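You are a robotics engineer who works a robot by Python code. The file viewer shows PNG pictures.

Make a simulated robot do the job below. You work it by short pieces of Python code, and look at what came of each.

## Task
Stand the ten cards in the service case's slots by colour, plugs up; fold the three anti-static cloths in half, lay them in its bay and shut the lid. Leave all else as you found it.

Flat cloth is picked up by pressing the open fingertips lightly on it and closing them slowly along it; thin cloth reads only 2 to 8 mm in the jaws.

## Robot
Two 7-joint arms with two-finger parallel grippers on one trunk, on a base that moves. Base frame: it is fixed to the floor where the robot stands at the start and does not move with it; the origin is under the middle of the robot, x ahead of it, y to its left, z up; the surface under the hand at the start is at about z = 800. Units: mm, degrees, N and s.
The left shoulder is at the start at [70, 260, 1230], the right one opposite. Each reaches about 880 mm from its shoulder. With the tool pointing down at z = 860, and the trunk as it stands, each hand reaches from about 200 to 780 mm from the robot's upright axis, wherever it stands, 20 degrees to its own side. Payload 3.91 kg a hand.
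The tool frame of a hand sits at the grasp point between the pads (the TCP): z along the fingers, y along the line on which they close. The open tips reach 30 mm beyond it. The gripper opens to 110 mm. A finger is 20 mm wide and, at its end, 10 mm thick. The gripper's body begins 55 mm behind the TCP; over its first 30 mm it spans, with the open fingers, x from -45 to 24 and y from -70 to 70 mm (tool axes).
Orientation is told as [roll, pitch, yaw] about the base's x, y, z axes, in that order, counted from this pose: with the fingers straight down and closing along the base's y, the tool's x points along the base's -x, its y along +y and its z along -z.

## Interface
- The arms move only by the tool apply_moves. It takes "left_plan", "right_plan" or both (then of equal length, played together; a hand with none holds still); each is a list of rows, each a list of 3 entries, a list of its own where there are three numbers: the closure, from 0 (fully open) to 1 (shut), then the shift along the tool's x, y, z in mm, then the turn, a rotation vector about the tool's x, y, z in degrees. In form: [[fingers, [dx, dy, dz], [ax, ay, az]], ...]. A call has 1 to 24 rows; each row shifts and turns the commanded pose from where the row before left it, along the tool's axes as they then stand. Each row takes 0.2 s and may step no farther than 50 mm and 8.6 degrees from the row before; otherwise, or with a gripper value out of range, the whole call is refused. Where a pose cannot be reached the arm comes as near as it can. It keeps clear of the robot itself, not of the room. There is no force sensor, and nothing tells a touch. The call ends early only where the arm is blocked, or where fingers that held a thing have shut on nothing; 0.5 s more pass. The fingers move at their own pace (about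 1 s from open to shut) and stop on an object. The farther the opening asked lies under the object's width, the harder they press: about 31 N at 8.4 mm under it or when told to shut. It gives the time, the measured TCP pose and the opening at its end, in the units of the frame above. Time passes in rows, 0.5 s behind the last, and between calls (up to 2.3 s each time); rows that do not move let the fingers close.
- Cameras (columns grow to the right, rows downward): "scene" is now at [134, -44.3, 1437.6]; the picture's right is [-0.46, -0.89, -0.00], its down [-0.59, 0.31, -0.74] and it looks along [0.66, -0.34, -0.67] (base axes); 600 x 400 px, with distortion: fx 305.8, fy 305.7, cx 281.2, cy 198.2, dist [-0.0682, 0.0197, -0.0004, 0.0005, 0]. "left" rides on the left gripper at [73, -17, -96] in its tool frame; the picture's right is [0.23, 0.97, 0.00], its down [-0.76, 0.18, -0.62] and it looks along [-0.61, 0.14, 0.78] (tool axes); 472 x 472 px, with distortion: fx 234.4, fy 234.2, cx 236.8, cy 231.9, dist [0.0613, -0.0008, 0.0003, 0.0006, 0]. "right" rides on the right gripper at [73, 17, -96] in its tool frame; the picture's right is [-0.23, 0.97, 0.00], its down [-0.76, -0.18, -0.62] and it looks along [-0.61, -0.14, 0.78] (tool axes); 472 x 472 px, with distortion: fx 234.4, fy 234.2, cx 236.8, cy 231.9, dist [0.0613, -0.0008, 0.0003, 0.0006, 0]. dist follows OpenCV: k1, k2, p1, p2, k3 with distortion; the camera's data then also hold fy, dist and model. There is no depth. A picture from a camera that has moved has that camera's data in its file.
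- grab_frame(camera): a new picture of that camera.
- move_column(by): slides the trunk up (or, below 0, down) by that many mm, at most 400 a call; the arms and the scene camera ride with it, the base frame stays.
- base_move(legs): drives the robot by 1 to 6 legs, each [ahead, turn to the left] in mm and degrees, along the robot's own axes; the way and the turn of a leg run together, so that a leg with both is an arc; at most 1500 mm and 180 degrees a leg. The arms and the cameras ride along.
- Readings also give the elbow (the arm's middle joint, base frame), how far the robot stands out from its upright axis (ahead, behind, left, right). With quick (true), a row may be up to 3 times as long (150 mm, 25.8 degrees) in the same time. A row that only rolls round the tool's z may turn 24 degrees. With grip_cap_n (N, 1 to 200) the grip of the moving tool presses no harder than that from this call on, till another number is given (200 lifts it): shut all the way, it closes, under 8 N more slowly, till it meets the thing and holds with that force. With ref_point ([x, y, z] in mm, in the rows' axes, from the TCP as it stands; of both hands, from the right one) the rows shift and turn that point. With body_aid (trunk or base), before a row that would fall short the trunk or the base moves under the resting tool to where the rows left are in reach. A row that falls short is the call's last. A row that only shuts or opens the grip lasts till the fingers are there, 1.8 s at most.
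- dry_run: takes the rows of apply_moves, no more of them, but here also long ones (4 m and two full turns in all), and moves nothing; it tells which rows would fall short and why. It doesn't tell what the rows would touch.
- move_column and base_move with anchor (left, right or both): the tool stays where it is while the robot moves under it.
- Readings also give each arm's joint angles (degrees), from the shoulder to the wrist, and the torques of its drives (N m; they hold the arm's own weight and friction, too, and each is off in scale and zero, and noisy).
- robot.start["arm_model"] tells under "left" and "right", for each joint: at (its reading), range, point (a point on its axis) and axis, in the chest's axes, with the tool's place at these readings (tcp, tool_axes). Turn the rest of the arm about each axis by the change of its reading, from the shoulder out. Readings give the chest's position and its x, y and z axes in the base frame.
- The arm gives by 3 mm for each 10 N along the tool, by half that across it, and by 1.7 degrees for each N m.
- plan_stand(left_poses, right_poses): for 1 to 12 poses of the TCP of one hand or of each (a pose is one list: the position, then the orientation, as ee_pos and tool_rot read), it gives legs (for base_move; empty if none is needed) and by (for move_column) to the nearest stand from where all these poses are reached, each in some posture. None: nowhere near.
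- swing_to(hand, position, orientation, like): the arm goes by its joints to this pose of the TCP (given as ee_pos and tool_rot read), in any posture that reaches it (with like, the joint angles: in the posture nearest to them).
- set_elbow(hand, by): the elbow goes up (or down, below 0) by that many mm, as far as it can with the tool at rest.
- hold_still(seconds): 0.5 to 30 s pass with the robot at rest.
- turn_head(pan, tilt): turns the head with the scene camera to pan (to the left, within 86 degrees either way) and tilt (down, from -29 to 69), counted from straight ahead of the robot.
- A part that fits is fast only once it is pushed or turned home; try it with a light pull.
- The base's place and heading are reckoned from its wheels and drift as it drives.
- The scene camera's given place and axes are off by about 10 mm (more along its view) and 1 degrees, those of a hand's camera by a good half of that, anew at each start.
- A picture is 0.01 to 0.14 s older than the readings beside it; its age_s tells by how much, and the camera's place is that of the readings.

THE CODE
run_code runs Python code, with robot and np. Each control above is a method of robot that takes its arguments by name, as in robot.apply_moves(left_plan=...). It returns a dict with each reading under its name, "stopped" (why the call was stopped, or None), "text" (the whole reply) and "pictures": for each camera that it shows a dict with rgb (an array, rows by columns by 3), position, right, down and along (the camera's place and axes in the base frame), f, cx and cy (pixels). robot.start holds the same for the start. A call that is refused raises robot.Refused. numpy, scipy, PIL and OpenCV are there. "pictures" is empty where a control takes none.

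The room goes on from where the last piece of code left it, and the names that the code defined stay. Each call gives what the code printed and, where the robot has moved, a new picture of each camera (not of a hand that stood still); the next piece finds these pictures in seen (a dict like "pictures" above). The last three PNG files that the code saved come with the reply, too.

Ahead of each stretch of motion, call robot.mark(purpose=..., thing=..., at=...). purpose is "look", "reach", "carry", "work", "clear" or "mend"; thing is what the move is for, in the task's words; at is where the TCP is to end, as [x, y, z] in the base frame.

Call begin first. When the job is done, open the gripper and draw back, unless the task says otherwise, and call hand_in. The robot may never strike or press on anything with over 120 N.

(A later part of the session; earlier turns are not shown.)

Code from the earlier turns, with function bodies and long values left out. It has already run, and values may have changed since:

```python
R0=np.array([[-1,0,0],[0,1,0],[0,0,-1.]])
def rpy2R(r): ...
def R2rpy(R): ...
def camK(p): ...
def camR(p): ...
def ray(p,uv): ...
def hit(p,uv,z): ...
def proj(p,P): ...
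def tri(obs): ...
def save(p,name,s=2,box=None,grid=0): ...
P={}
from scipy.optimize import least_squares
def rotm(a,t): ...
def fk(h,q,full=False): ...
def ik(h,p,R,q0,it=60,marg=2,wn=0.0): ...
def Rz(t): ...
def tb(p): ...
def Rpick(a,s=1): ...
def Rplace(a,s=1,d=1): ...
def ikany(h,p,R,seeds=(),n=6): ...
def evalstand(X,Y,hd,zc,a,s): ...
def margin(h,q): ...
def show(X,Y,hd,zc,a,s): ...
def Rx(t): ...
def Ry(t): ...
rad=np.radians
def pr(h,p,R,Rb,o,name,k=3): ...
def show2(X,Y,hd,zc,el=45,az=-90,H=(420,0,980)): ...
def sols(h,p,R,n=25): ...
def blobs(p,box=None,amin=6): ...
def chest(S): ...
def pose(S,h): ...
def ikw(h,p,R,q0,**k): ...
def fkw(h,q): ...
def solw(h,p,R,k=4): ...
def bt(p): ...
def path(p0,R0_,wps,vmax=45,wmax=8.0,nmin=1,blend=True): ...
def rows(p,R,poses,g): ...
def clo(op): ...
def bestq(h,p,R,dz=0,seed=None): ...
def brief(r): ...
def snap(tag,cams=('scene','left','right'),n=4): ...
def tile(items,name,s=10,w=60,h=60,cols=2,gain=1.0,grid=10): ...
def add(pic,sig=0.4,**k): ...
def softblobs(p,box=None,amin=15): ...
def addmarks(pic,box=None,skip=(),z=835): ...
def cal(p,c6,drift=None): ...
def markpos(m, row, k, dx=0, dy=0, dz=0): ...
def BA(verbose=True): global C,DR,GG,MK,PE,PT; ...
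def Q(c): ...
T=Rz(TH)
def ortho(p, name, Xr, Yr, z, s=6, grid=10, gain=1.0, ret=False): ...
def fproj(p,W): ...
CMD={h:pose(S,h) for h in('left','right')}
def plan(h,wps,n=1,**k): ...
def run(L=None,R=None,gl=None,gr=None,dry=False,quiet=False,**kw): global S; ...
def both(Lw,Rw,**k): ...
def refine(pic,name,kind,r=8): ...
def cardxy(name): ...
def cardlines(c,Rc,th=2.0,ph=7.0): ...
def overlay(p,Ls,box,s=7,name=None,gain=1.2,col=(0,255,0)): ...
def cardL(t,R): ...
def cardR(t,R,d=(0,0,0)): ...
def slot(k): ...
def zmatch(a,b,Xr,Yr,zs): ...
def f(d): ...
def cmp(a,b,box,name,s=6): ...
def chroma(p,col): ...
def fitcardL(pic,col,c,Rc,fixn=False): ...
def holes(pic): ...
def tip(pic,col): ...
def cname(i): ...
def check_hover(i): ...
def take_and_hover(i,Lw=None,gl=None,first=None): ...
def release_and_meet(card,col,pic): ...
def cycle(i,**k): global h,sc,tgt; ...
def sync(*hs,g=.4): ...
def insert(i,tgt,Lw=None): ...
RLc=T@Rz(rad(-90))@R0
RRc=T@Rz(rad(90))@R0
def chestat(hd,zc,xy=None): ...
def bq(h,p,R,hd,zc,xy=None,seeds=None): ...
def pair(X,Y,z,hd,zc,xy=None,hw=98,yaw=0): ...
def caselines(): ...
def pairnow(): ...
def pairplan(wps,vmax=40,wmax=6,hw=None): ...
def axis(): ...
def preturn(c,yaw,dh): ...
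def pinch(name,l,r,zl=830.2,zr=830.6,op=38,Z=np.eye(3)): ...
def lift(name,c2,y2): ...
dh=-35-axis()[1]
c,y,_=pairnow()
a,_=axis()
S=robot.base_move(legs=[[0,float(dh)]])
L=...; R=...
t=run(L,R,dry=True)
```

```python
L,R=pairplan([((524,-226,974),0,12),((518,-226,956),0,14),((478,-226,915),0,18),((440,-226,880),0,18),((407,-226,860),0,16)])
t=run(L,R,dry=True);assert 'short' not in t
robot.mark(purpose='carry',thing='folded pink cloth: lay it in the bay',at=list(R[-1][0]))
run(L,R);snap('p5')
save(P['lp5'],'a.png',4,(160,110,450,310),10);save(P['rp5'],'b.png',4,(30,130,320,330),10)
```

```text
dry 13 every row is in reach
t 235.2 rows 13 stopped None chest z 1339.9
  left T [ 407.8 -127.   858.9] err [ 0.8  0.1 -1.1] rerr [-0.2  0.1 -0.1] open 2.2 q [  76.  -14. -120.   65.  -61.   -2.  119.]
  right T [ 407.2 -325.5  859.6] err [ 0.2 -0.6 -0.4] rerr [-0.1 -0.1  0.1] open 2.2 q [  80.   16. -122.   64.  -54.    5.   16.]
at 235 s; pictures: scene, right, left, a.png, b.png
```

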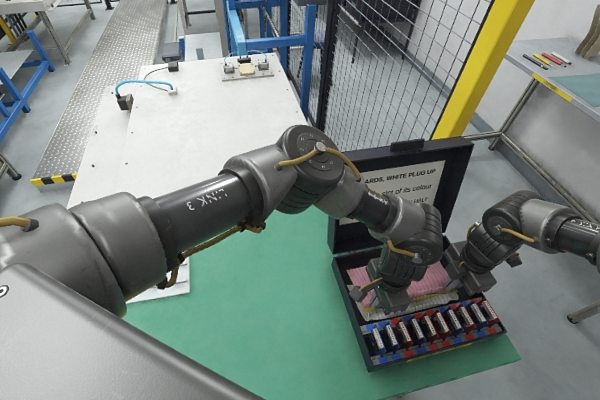

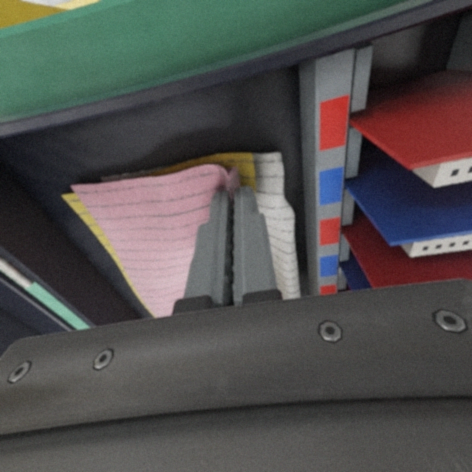

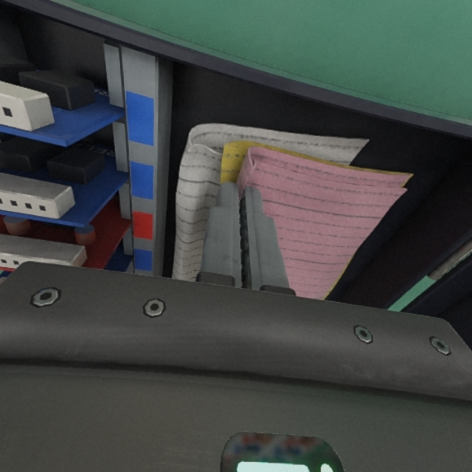

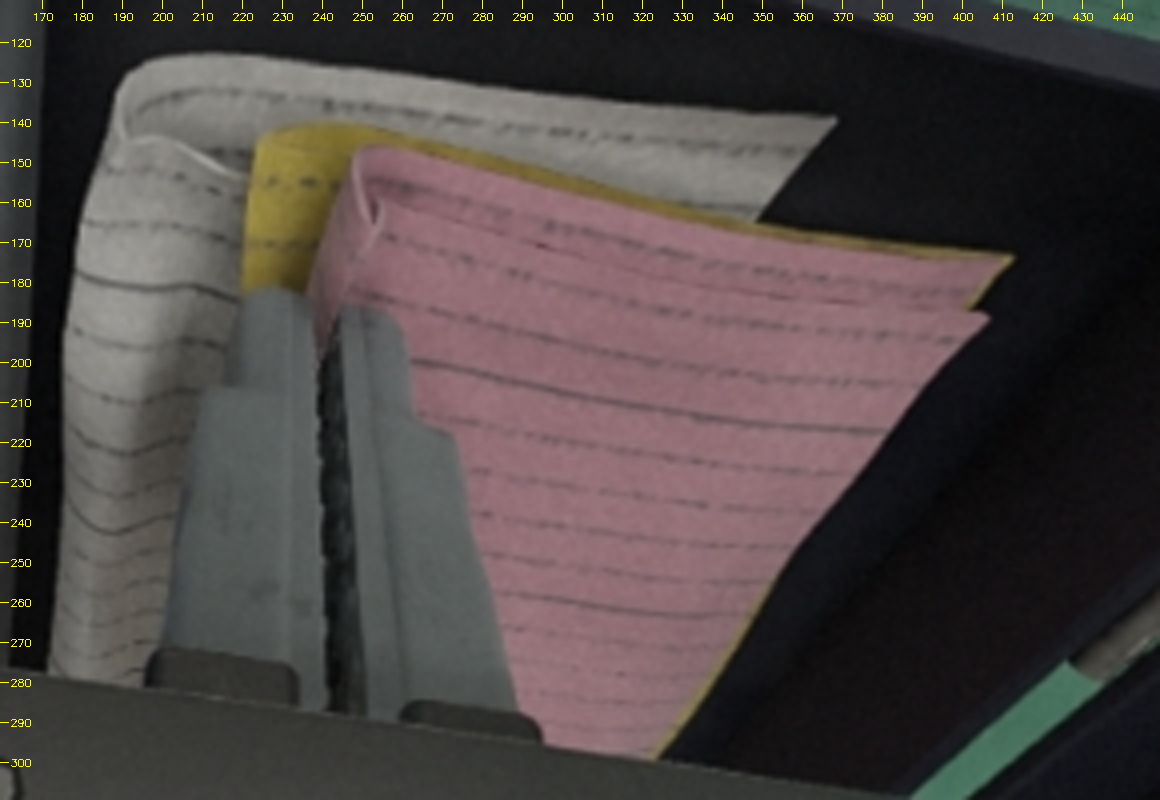

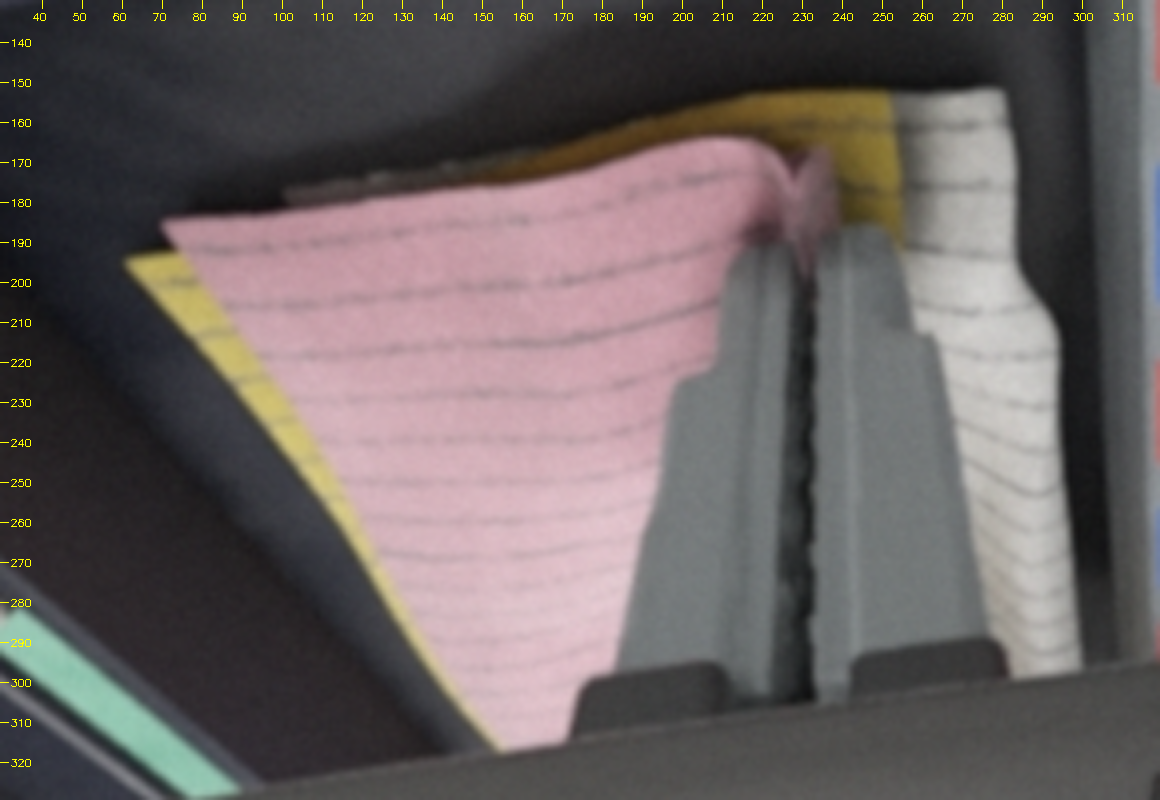

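```python
tile([(P['s0'],(281,140)),(P['s4'],(505,166)),(P['sw4'],(417,151)),(P['sp5'],(406,146)),(P['r4'],(372,250)),(P['r0'],(370,235))],'a.png',s=10,w=64,h=40,gain=1.7)
tile([(P['s4'],(425,170)),(P['s4'],(568,178)),(P['sp5'],(332,160)),(P['sp5'],(462,145)),(P['lp4'],(275,75)),(P['rp4'],(195,70))],'b.png',s=10,w=60,h=40,gain=1.7)
```

```text
at 235 s; pictures: a.png, t.png, b.png
```

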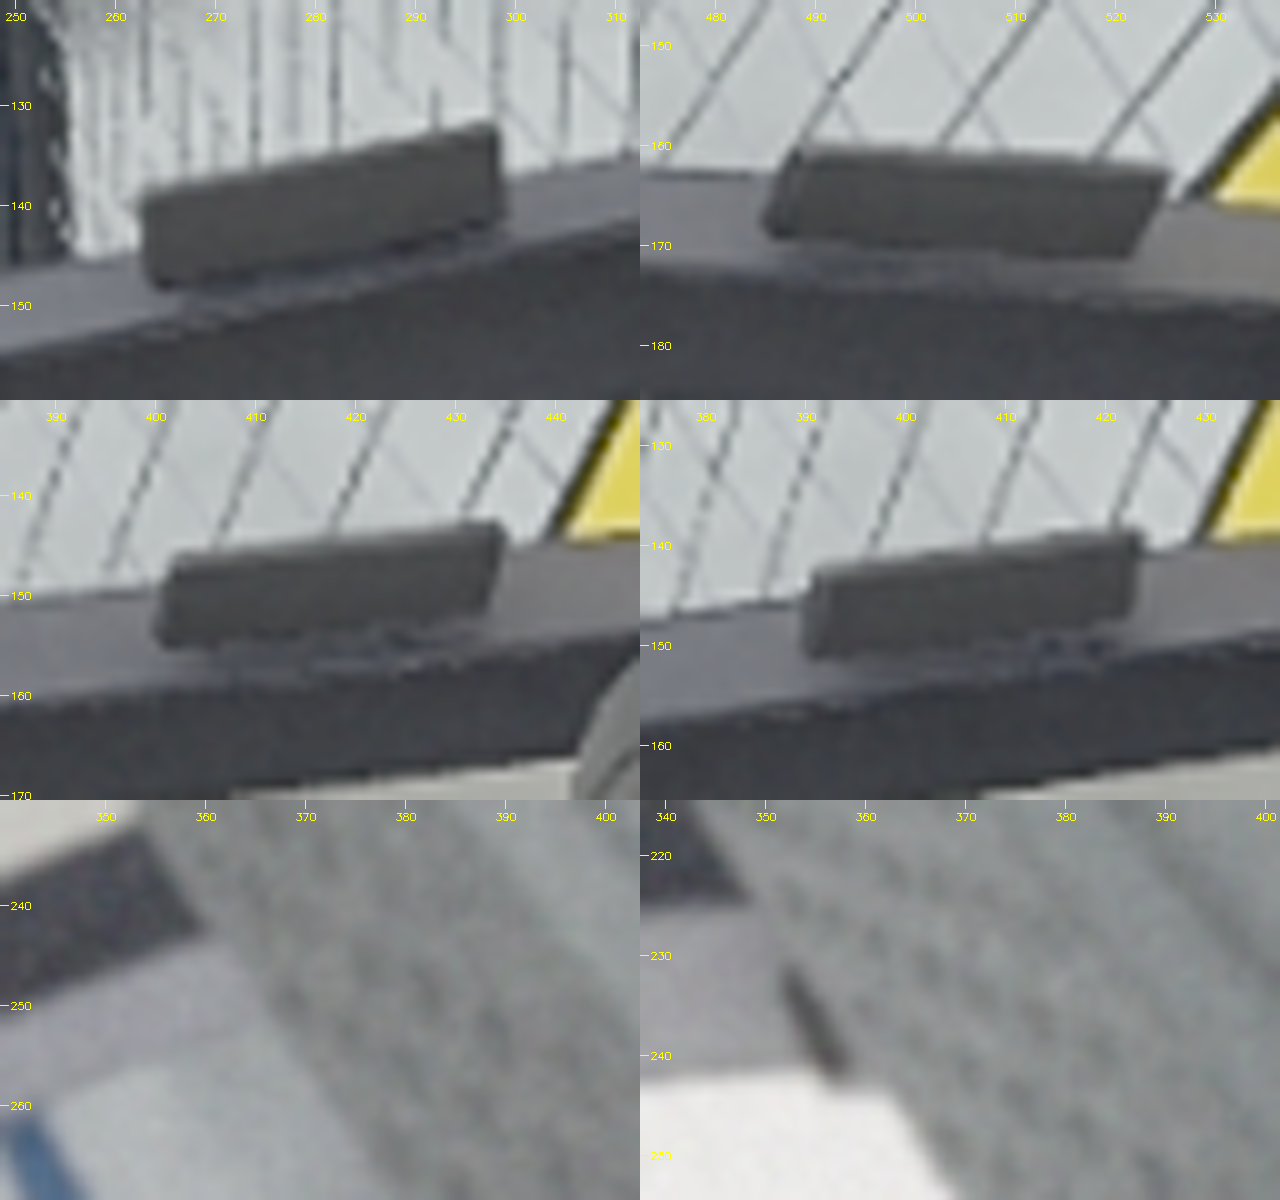

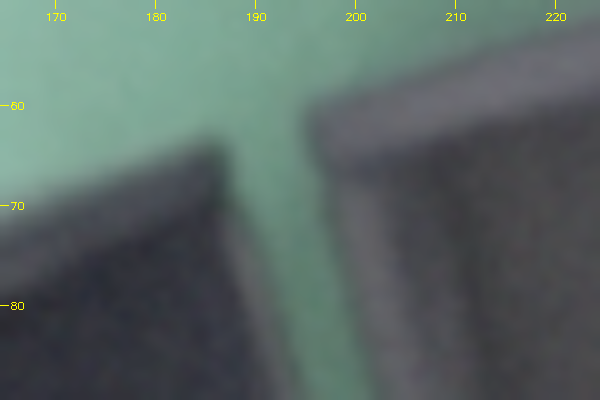

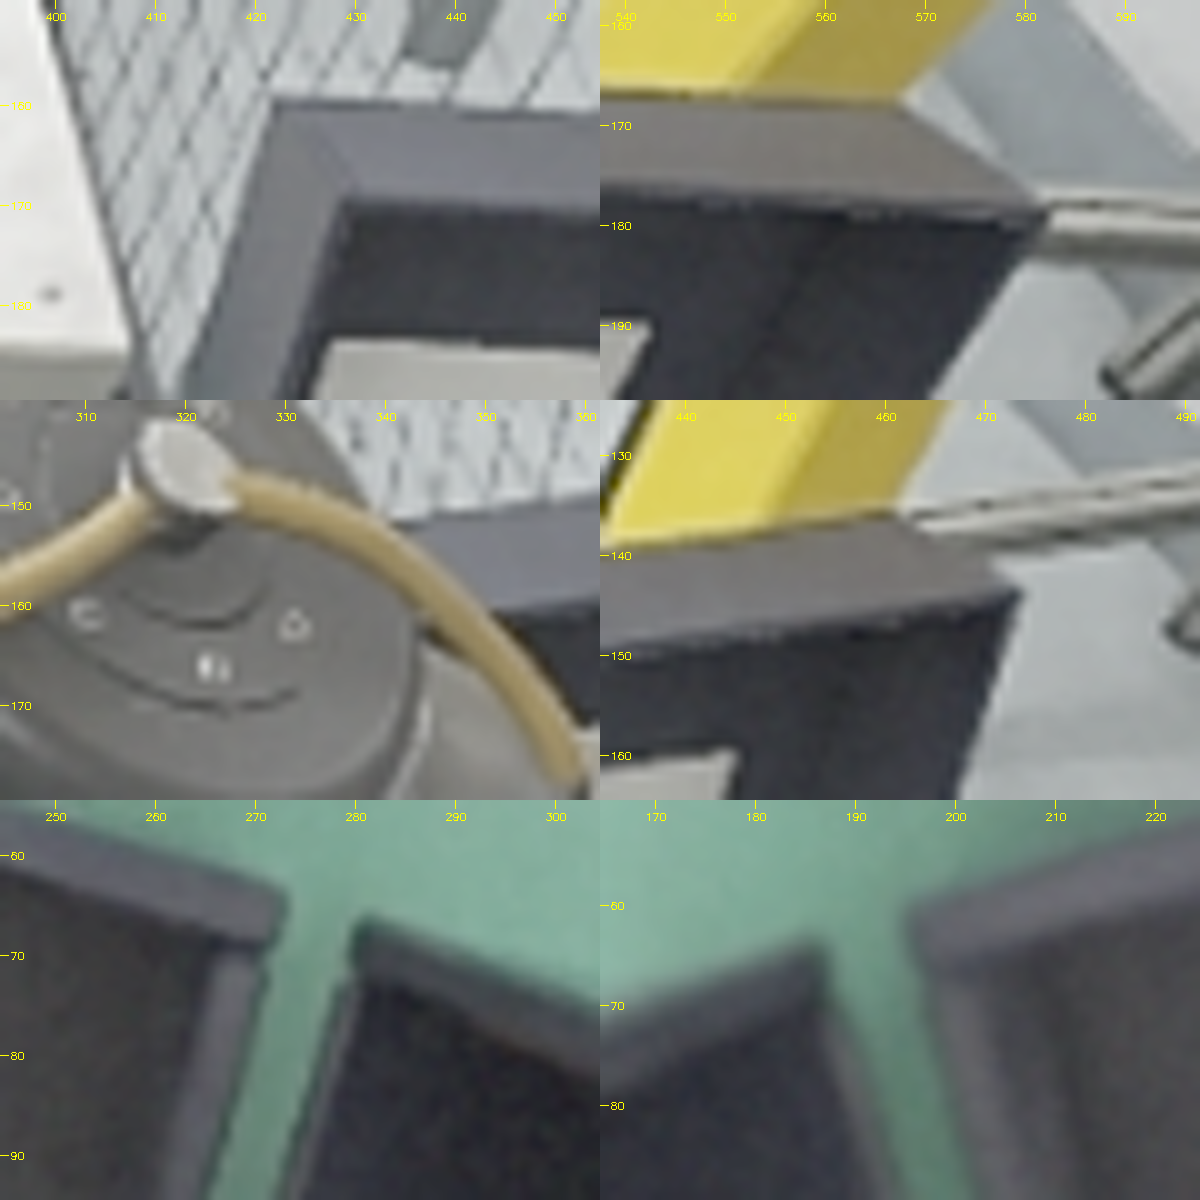

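```python
def lidpt(m,r,n,y,th=None):
    th=rad(m['th'] if th is None else th);return bt([m['Xh']-r*np.cos(th)+n*np.sin(th),y,m['zh']+r*np.sin(th)+n*np.cos(th)])
LO=[('s4','L0l',(428.3,169.3)),('s4','LDl',(421.8,159.3)),('s4','L0r',(582.7,178.5)),('s4','LDr',(567.5,167.6)),('sp5','L0r',(473.7,143.5)),('sp5','LDr',(461.3,135.8)),
('s0','L0r',(353.8,133.8)),('s0','LDr',(343.5,129.2)),('s0','L0l',(205.5,165)),('s0','LDl',(201.5,157.3)),('r0','L0r',(267,231)),('r0','LDr',(267.5,247.5)),
('lp4','H0l',(280,66)),('rp4','H0r',(187.5,63.5)),('lp4','Bl',(273.5,63.5)),('rp4','Br',(194.5,60)),('l0','Bl',(130.5,51)),('l0','H0l',(130.5,56.5)),('l0','HDl',(131.5,93)),('s4','HDl',(393.5,247)),
('s4','Tbl',(486,169.3)),('s4','Tbr',(521.8,171.3)),('s4','Tol',(489,161.3)),('s4','Tor',(525.5,162.7)),('s0','Tbl',(264.3,148.5)),('s0','Tbr',(299.3,141.8)),('s0','Tol',(263,139.5)),('s0','Tor',(298.3,132.3)),
('sp5','Tbl',(390.5,151.3)),('sp5','Tbr',(423,147.5)),('sp5','Tol',(391,143)),('sp5','Tor',(423.8,139))]
keys=['Xh','zh','th','g','D','yl','yr','p','n0','tw']
def lidmodel(x): 
    m=dict(zip(keys,x));m['L']=m['Xh']-278.0;return m
def lidfeat(m,k):
    y=m['yl'] if k[-1]=='l' else m['yr'];yc=(m['yl']+m['yr'])/2
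    if k[0]=='B':return bt([m['Xh']-m['g'],y,m['zh']])
    if k[0]=='T':return lidpt(m,m['L']+(m['p'] if k[1]=='o' else 0),m['n0'],yc+(m['tw'] if k[-1]=='l' else -m['tw']))
    return lidpt(m,m['L'] if k[0]=='L' else m['g'],0 if k[1]=='0' else m['D'],y)
def fitlid(x0):
    def f(x):
        m=lidmodel(x);return np.concatenate([proj(Q(c),lidfeat(m,k))[0]-uv for c,k,uv in LO])
    s=least_squares(f,x0,loss='soft_l1');print({k:round(float(v),1) for k,v in lidmodel(s.x).items()},np.round(s.fun,1));return lidmodel(s.x)
LM=fitlid([548,842,106,3,48,-61,-391,20,20,35])
def lidpose(th,tilt,rg,ng,back=22):
    R=T@Ry(rad(-tilt))@R0;return lidpt(LM,rg,ng,(LM['yl']+LM['yr'])/2,th)-back*R[:,2],R
rg=LM['L']+14;ng=LM['n0']+4
print(tb(lidpt(LM,rg,ng,-226)),tb(lidpt(LM,rg,ng,-226,0)))
for t0,t1 in((20,0),(20,30),(15,60),(30,45),(15,80)):
    q=np.array(S['right_joint angles']);q[6]+=90;out=[]
    o,Rb=chest(S)
    for th in np.linspace(LM['th'],0,9):
        p,R=lidpose(th,t1+(t0-t1)*th/LM['th'],rg,ng)
        q,e=ik('right',Rb.T@(p-o),Rb.T@R,q,80,1,wn=6);out.append((int(margin('right',q)),int(e)))
        if th in(LM['th'],0):print('   ',q.round(),tb(fkw('right',q)[2][3]).round())
    print(t0,t1,out)
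```

```text
{'Xh': 548.6, 'zh': 845.4, 'th': 105.3, 'g': 4.6, 'D': 48.2, 'yl': -63.6, 'yr': -391.0, 'p': 21.3, 'n0': 14.7, 'tw': 39.0, 'L': 270.6} [ 1.5  0.4  0.8 -0.2  0.9  0.6  0.1  0.5 -0.7 -0.4 -2.2 -0.8  0.3 -0.1 -0.7 -0.3 -1.  -0.2 -0.1  0.1  0.5 -0.1 -0.1  0.2  2.6 -0.9 -1.8 -0.5  1.4 -0.9 -0.9
  0.4 -0.7 -2.9 -2.1 -2.6 -1.6 -0.3  1.2  0.5 -0.5  0.6 -0.4  0.8  0.5 -0.3  0.5  0.6  0.1  1.2  0.1  0.7  0.1  0.2  0.4  0.4 -1.1  0.4 -1.9 -0.3 -0.2 -0.2
 -0.8 -0.5]
[ 641.7 -226.  1115. ] [ 264.  -226.   864.1]
    [  99.   -6. -107.   42.  -65.   15.  107.] [ 304. -216. 1392.]
    [  76.   32. -111.  110.  -67.  -21.  129.] [ 117. -385. 1246.]
20 0 [(16, 0), (14, 0), (14, 0), (15, 0), (16, 0), (16, 0), (16, 0), (16, 0), (17, 0)]
    [  99.   -6. -107.   42.  -65.   15.  107.] [ 304. -216. 1392.]
    [ 47.  55. -89. 122. -31. -44.  86.] [ -65. -389. 1174.]
20 30 [(16, 0), (16, 0), (17, 0), (18, 0), (20, 0), (13, 0), (11, 0), (14, 0), (22, 0)]
    [ 101.  -15. -124.   29.  -63.   34.  107.] [ 325. -167. 1390.]
    [ 15.  58. -77. 115.  21. -18.  41.] [-165. -331. 1123.]
15 60 [(8, 0), (10, 0), (16, 0), (20, 0), (14, 0), (8, 0), (9, 0), (16, 0), (29, 0)]
    [ 96.   5. -99.  62. -58.  -2. 112.] [ 269. -277. 1378.]
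    [ 26.  59. -80. 121.   1. -36.  55.] [-137. -358. 1144.]
30 45 [(26, 0), (22, 0), (21, 0), (22, 0), (14, 0), (8, 0), (8, 0), (14, 0), (23, 0)]
    [ 101.  -15. -124.   29.  -63.   34.  107.] [ 325. -167. 1390.]
    [  5.  52. -73. 101.  35.   9.  37.] [-175. -290. 1083.]
15 80 [(8, 0), (15, 0), (20, 0), (23, 0), (11, 0), (7, 0), (12, 0), (24, 0), (42, 0)]
at 235 s; pictures: none, as the robot has not moved
```

```python
robot.mark(purpose='clear',thing='folded pink cloth',at=list(CMD['right'][0]))
run(None,None,[22],[22],quiet=True);sync()
pl,pr_=CMD['left'][0],CMD['right'][0]
G,RG=lidpose(LM['th'],24,rg,ng);pre=G-48*RG[:,2]
L,R=both([(pl+[0,0,45],RLc,22),(bt([415,-60,960]),T@Rz(rad(-100))@R0),(bt([430,200,990]),T@Rz(rad(-110))@R0)],
         [(pr_+[0,0,45],RRc,22),(bt([440,-310,1000]),T@Rz(rad(62))@Ry(rad(0))@R0),(bt([520,-255,1130]),T@Ry(rad(-17))@Rz(rad(18))@R0),(pre,RG,35)])
gr=[22]*4+[104]
t=run(L,R,None,gr,dry=True);assert 'short' not in t
robot.mark(purpose='reach',thing="service case's lid, by its tab",at=list(pre))
run(L,R,None,gr);snap('c0')
def lidlines(m,th=None):
    Ls=[];yc=(m['yl']+m['yr'])/2
    V=[lidpt(m,m['L'],n,y,th) for n,y in((0,m['yl']),(m['D'],m['yl']),(m['D'],m['yr']),(0,m['yr']))];Ls+=[(V[i],V[(i+1)%4]) for i in range(4)]
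    V=[lidpt(m,m['L']+r,m['n0'],yc+y,th) for r,y in((0,m['tw']),(m['p'],m['tw']),(m['p'],-m['tw']),(0,-m['tw']))];Ls+=[(V[i],V[(i+1)%4]) for i in range(4)]
    return Ls
overlay(Q('rc0'),lidlines(LM),(120,120,380,300),4,'a.png',1.6);save(P['sc0'],'b.png',6,(325,220,515,380))
```

```text
dry 16 left hand would fall short: row 16 (row 16: joint 3, 4 at its end (1 is at the shoulder); short by 12.0 mm and 0.0 degrees; the last pose is in reach with the trunk moved by 50.0 mm; with body_aid the robot looks for a place from which the rows are in reach)
Traceback (most recent call last):
  File "code71", line 9, in <module>
    t=run(L,R,None,gr,dry=True);assert 'short' not in t
                                       ^^^^^^^^^^^^^^^^
AssertionError
at 236 s; pictures: scene, right, left
```

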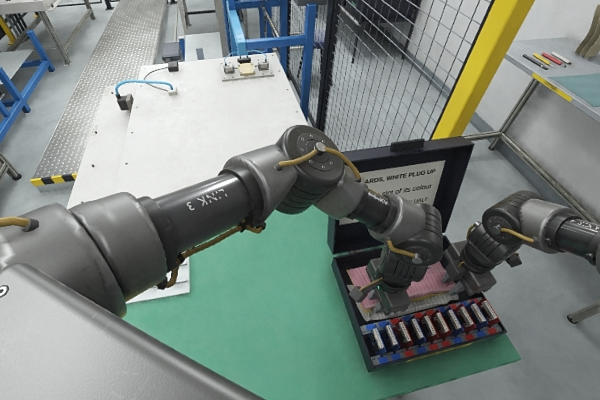

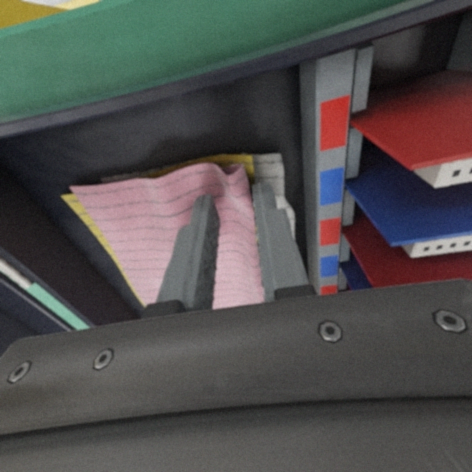

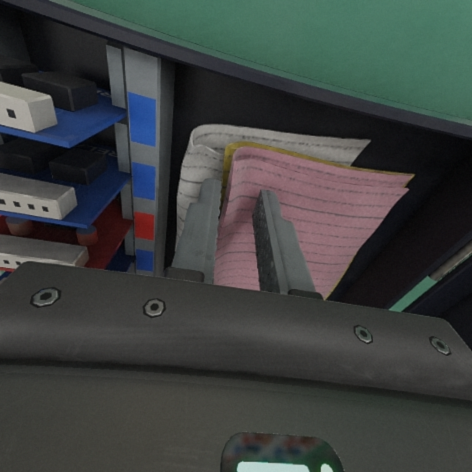

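```python
L,R=both([(pl+[0,0,45],RLc,22),(bt([425,-60,945]),T@Rz(rad(-95))@R0),(bt([530,170,950]),T@Rz(rad(-100))@R0)],
         [(pr_+[0,0,45],RRc,22),(bt([440,-310,1000]),T@Rz(rad(62))@Ry(rad(0))@R0),(bt([520,-255,1130]),T@Ry(rad(-17))@Rz(rad(18))@R0),(pre,RG,35)])
gr=[22]*4+[104]
t=run(L,R,None,gr,dry=True);assert 'short' not in t
robot.mark(purpose='reach',thing="service case's lid, by its tab",at=list(pre))
run(L,R,gr,gr);snap('c0')
def lidlines(m,th=None):
    Ls=[];yc=(m['yl']+m['yr'])/2
    V=[lidpt(m,m['L'],n,y,th) for n,y in((0,m['yl']),(m['D'],m['yl']),(m['D'],m['yr']),(0,m['yr']))];Ls+=[(V[i],V[(i+1)%4]) for i in range(4)]
    V=[lidpt(m,m['L']+r,m['n0'],yc+y,th) for r,y in((0,m['tw']),(m['p'],m['tw']),(m['p'],-m['tw']),(0,-m['tw']))];Ls+=[(V[i],V[(i+1)%4]) for i in range(4)]
    return Ls
overlay(Q('rc0'),lidlines(LM),(120,120,380,300),4,'a.png',1.6);save(P['sc0'],'b.png',6,(325,220,515,380))
```

```text
dry 16 every row is in reach
t 239.7 rows 16 stopped None chest z 1341.0
  left T [529.8 170.2 951. ] err [-0.2  0.2  1. ] rerr [-0.1 -0.2  0.1] open 104.3 q [  90.   36. -121.  124.  -64.  -18.  111.]
  right T [ 613.6 -228.1 1179.5] err [ 0.3 -0.7  0.6] rerr [ 0.4 -0.  -0. ] open 104.0 q [101.   3. -95.  57. -69.   4. 110.]
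at 240 s; pictures: scene, right, left, a.png, b.png
```

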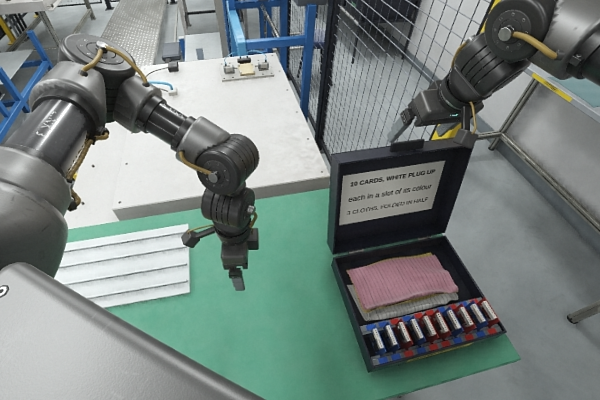

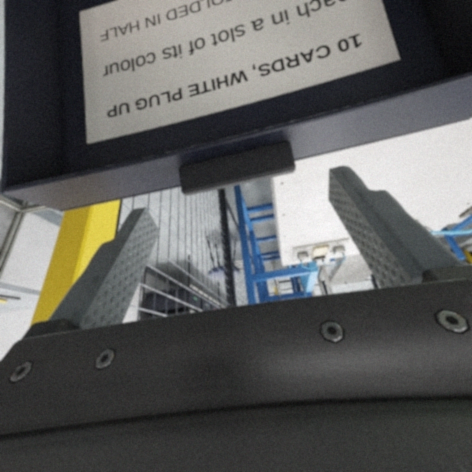

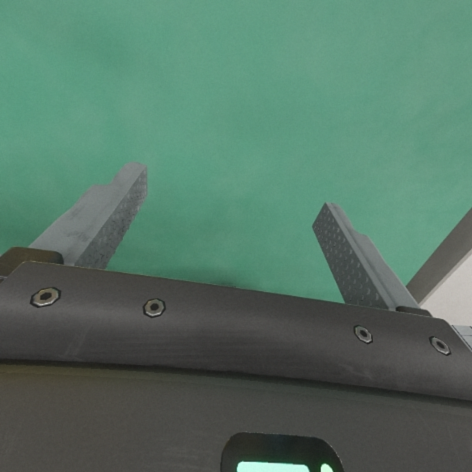

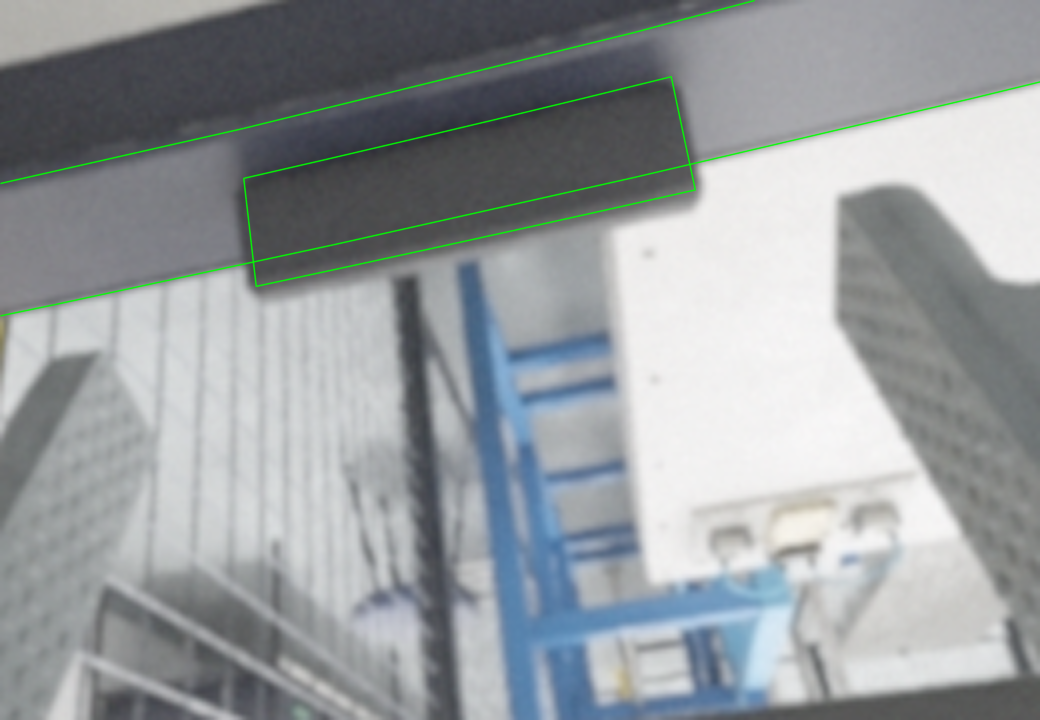

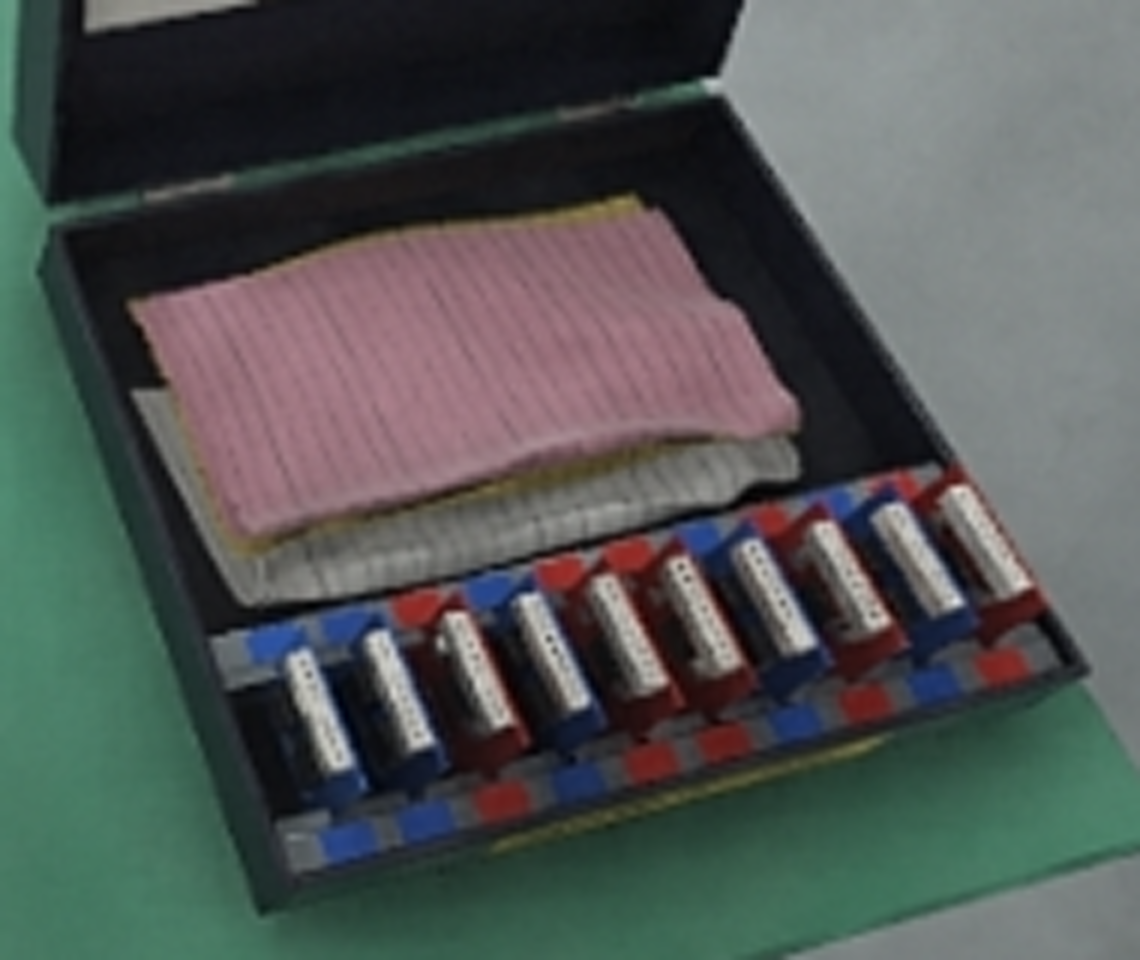

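```python
sync('right',g=.7)
ng=LM['n0']+5.5;rg=LM['L']+14.5
G,RG=lidpose(LM['th'],24,rg,ng)
def arc(a,b,n):
    w=np.ones(n);w[0]=w[-1]=.5;ths=a+(b-a)*np.cumsum(w)/w.sum()
    return [lidpose(th,24+14*(1-th/LM['th'])**2,rg,ng) for th in ths]
R=plan('right',[(G,RG,18)])
t=run(None,R+arc(LM['th'],0,18),dry=True);assert 'short' not in t
robot.mark(purpose='reach',thing="service case's lid, by its tab",at=list(G))
run(None,R,None,[104]*(len(R)+1)+[60],grip_cap_n=10);snap('c1',('right','scene'))
assert 70<S['right_opening']<86
R=arc(LM['th'],55,11)
robot.mark(purpose='work',thing="service case's lid: shut it",at=list(R[-1][0]))
run(None,R);snap('c2',('right','scene'))
overlay(Q('rc2'),lidlines(LM,55),(110,100,390,320),3,'a.png',1.6);overlay(Q('sc2'),lidlines(LM,55)+caselines()[:4],(310,130,540,390),4,'b.png',1.3);overlay(Q('rc1'),lidlines(LM),(110,100,390,320),3,'c.png',1.6);
```

```text
dry 22 every row is in reach
t 243.1 rows 6 stopped None chest z 1340.9
  right T [ 634.6 -226.6 1136.8] err [0.2 0.7 1.6] rerr [-0.1 -0.2  0.1] open 79.9 q [ 96.  -1. -97.  49. -65.   3. 106.]
t 245.8 rows 11 stopped None chest z 1337.7
  right T [ 391.7 -226.  1110.4] err [0.1 1.3 0.3] rerr [-0.4 -0.2  0. ] open 79.9 q [ 94.  35. -92. 122. -70. -18. 137.]
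at 246 s; pictures: scene, right, a.png, b.png, c.png
```

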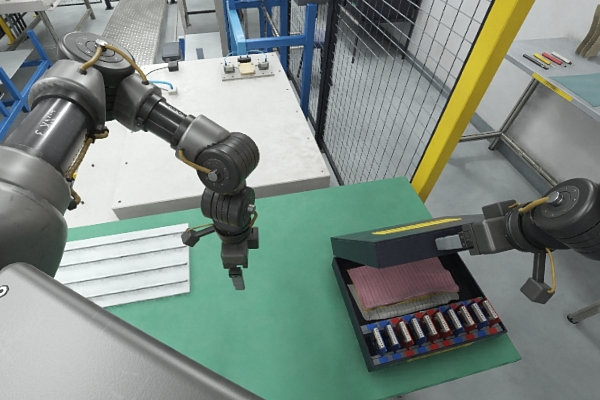

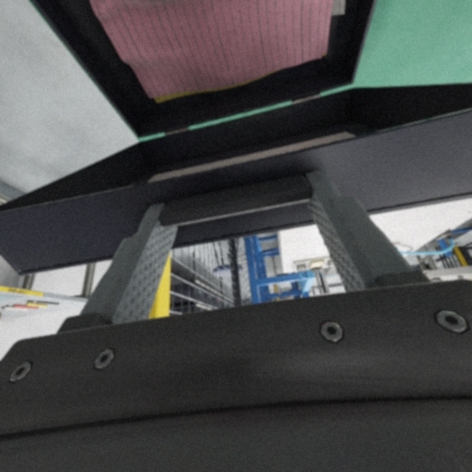

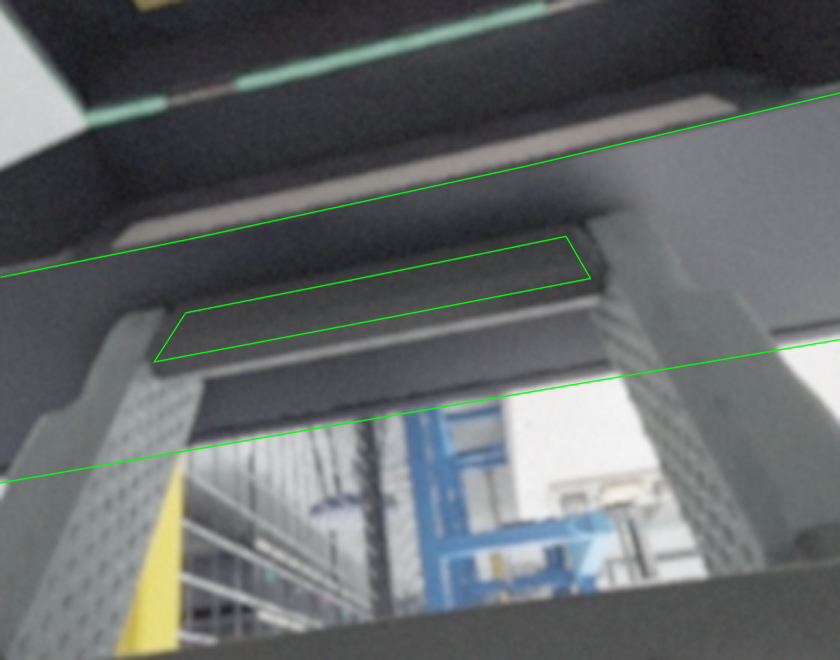

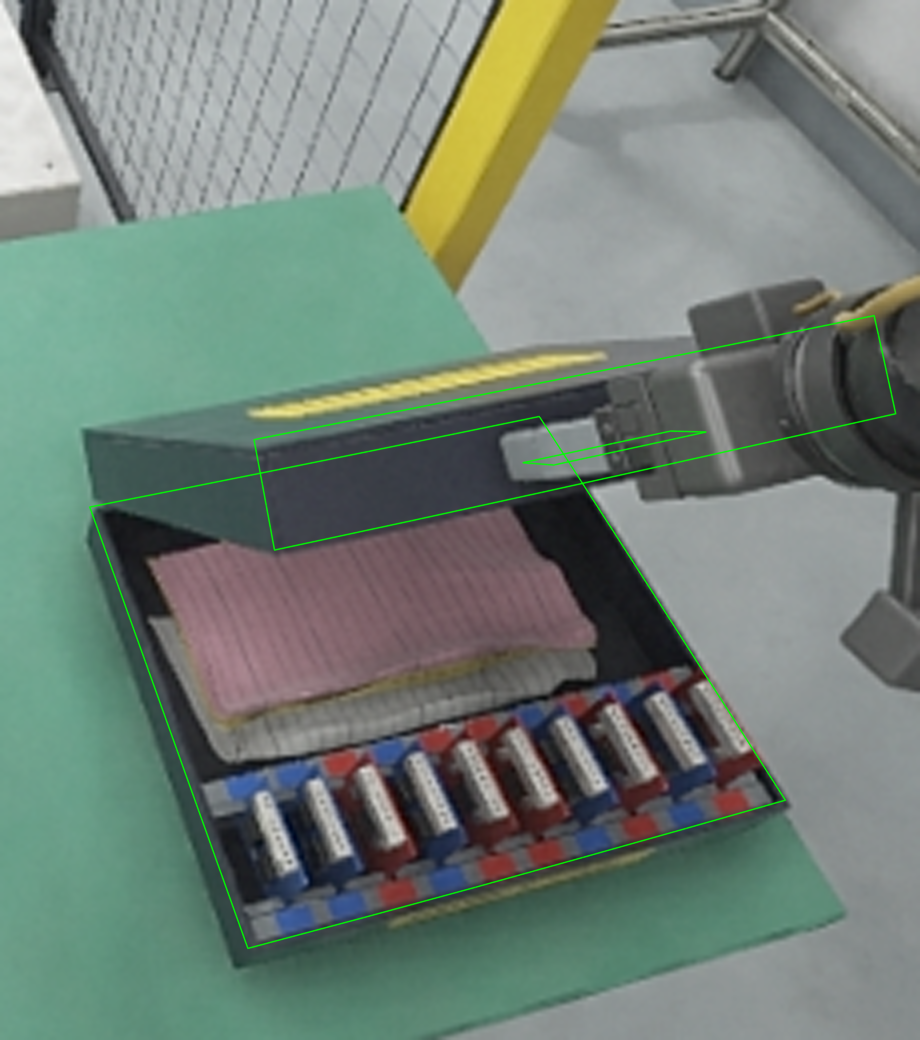

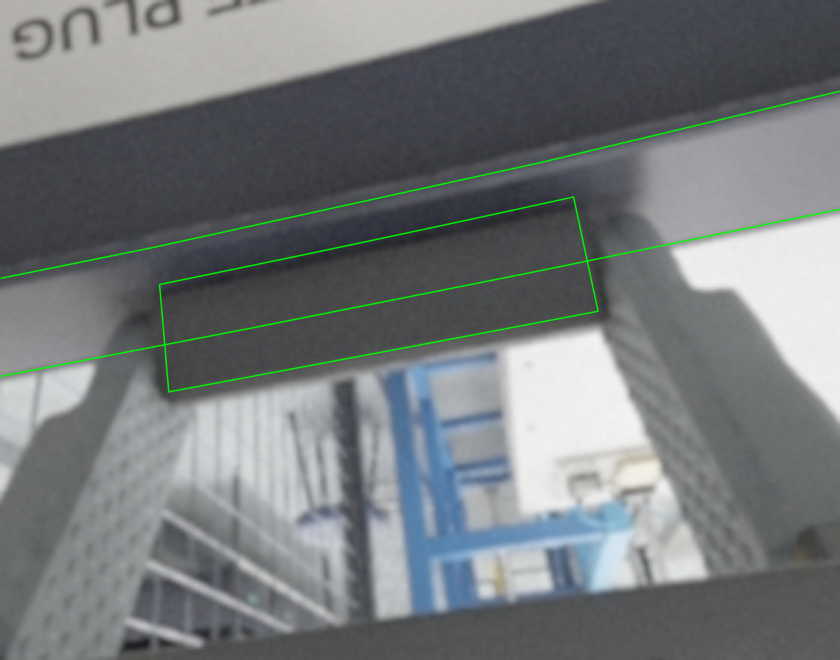

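```python
ths=[52,47,41.5,36,30.5,25,19.5,14.5,10,6.5,3.8,1.8,.4,-.5]
R=[lidpose(th,24+14*(1-th/LM['th'])**2,rg,ng) for th in ths]
t=run(None,R,dry=True);assert 'short' not in t
robot.mark(purpose='work',thing="service case's lid: shut it",at=list(R[-1][0]))
run(None,R);snap('c3',('right','scene'))
save((255*(P['rc3']['rgb']/255.)**(1/1.5)).astype(np.uint8),'a.png',2.5,(0,40,472,320));overlay(Q('sc3'),[],(310,200,540,390),5,'b.png',1.4);
```

```text
dry 14 every row is in reach
t 249.0 rows 14 stopped None chest z 1340.6
  right T [ 247.7 -226.2  883.1] err [-2.   1.1  2.7] rerr [ 0.2 -0.3 -0.1] open 79.9 q [ 40.  59. -92. 122.  -8. -41.  68.]
at 249 s; pictures: scene, right, a.png, b.png
```

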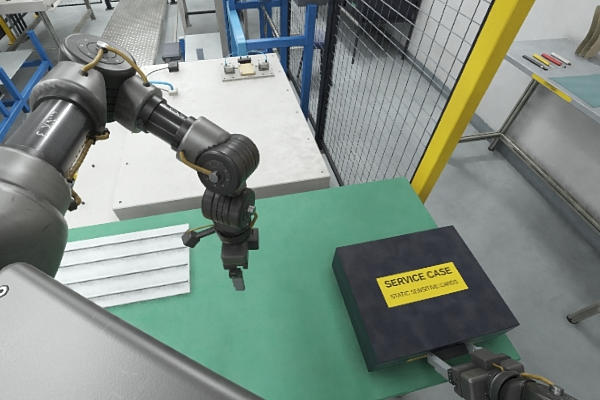

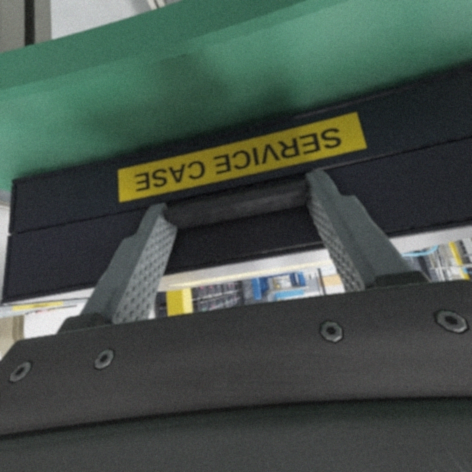

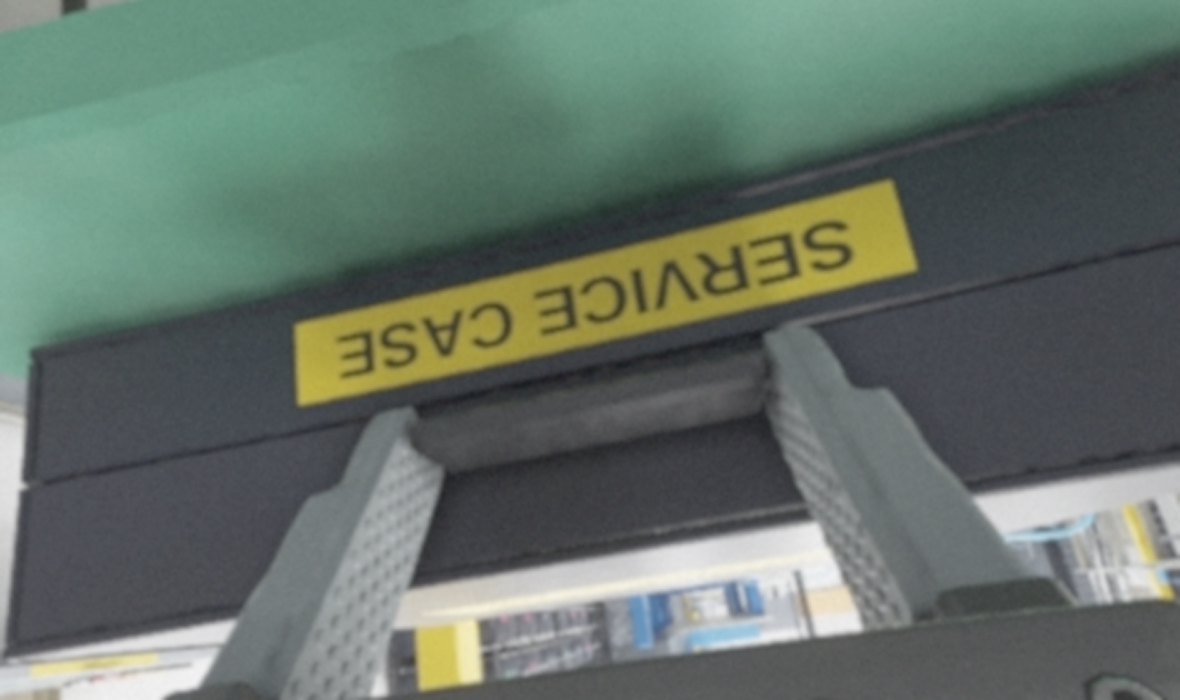

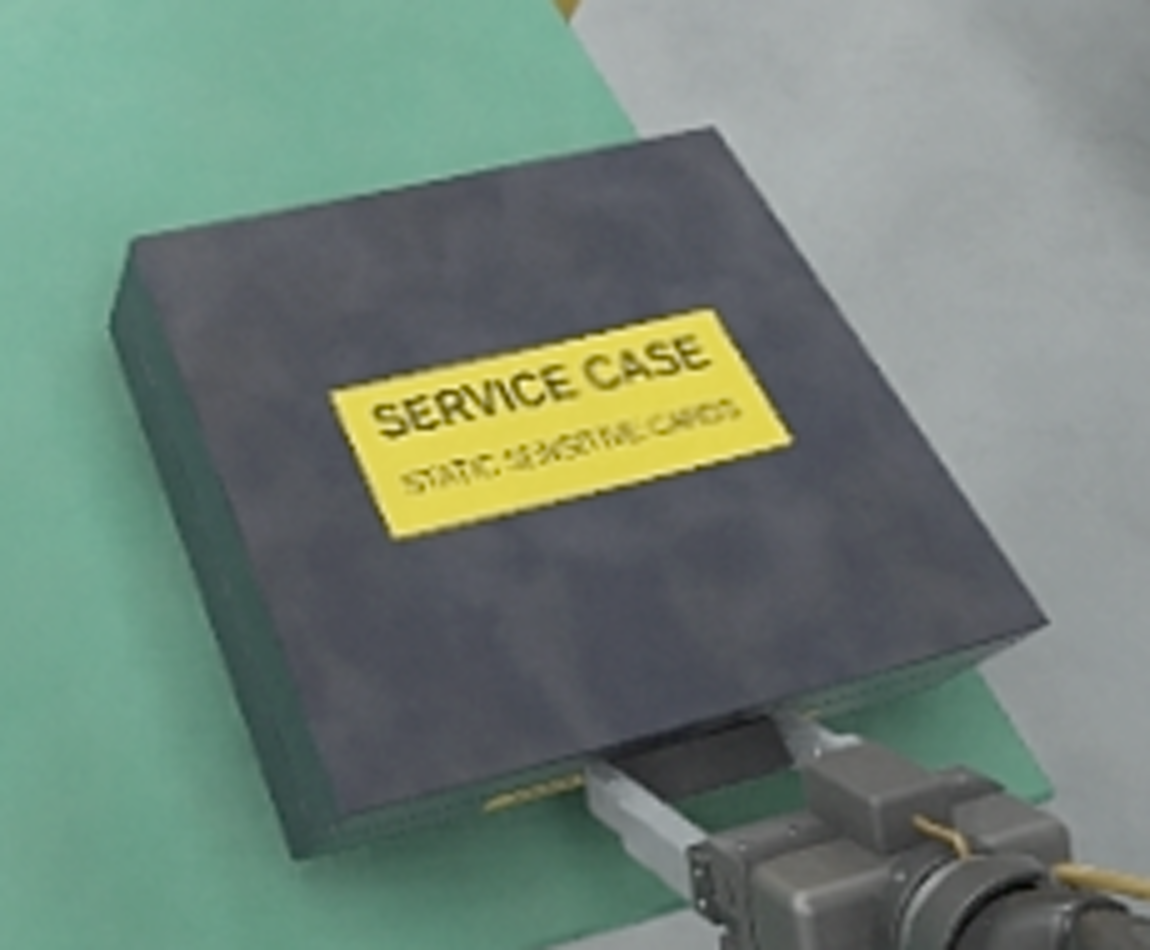

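```python
p,Rr=CMD['right']
R=plan('right',[(p-35*Rr[:,2],Rr,18),(p-80*Rr[:,2]+bt([0,-45,15]),Rr,30)])
t=run(None,R,dry=True)
robot.mark(purpose='clear',thing="service case's lid",at=list(R[-1][0]))
if 'short' not in t:
    run(None,None,None,[110],grip_cap_n=200,quiet=True);run(None,R);snap('e')
    save((255*(P['re']['rgb']/255.)**(1/1.5)).astype(np.uint8),'a.png',2.5,(0,20,472,300));overlay(Q('se'),caselines()[:4],(310,200,540,390),5,'b.png',1.4);
```

```text
dry 6 every row is in reach
t 251.4 rows 6 stopped None chest z 1340.7
  right T [ 199.7 -272.9  958.9] err [-0.7 -0.6  0.5] rerr [-0.3 -0.2 -0.2] open 109.9 q [ 47.  74. -89. 132. -18. -35.  76.]
at 251 s; pictures: scene, right, a.png, b.png
```

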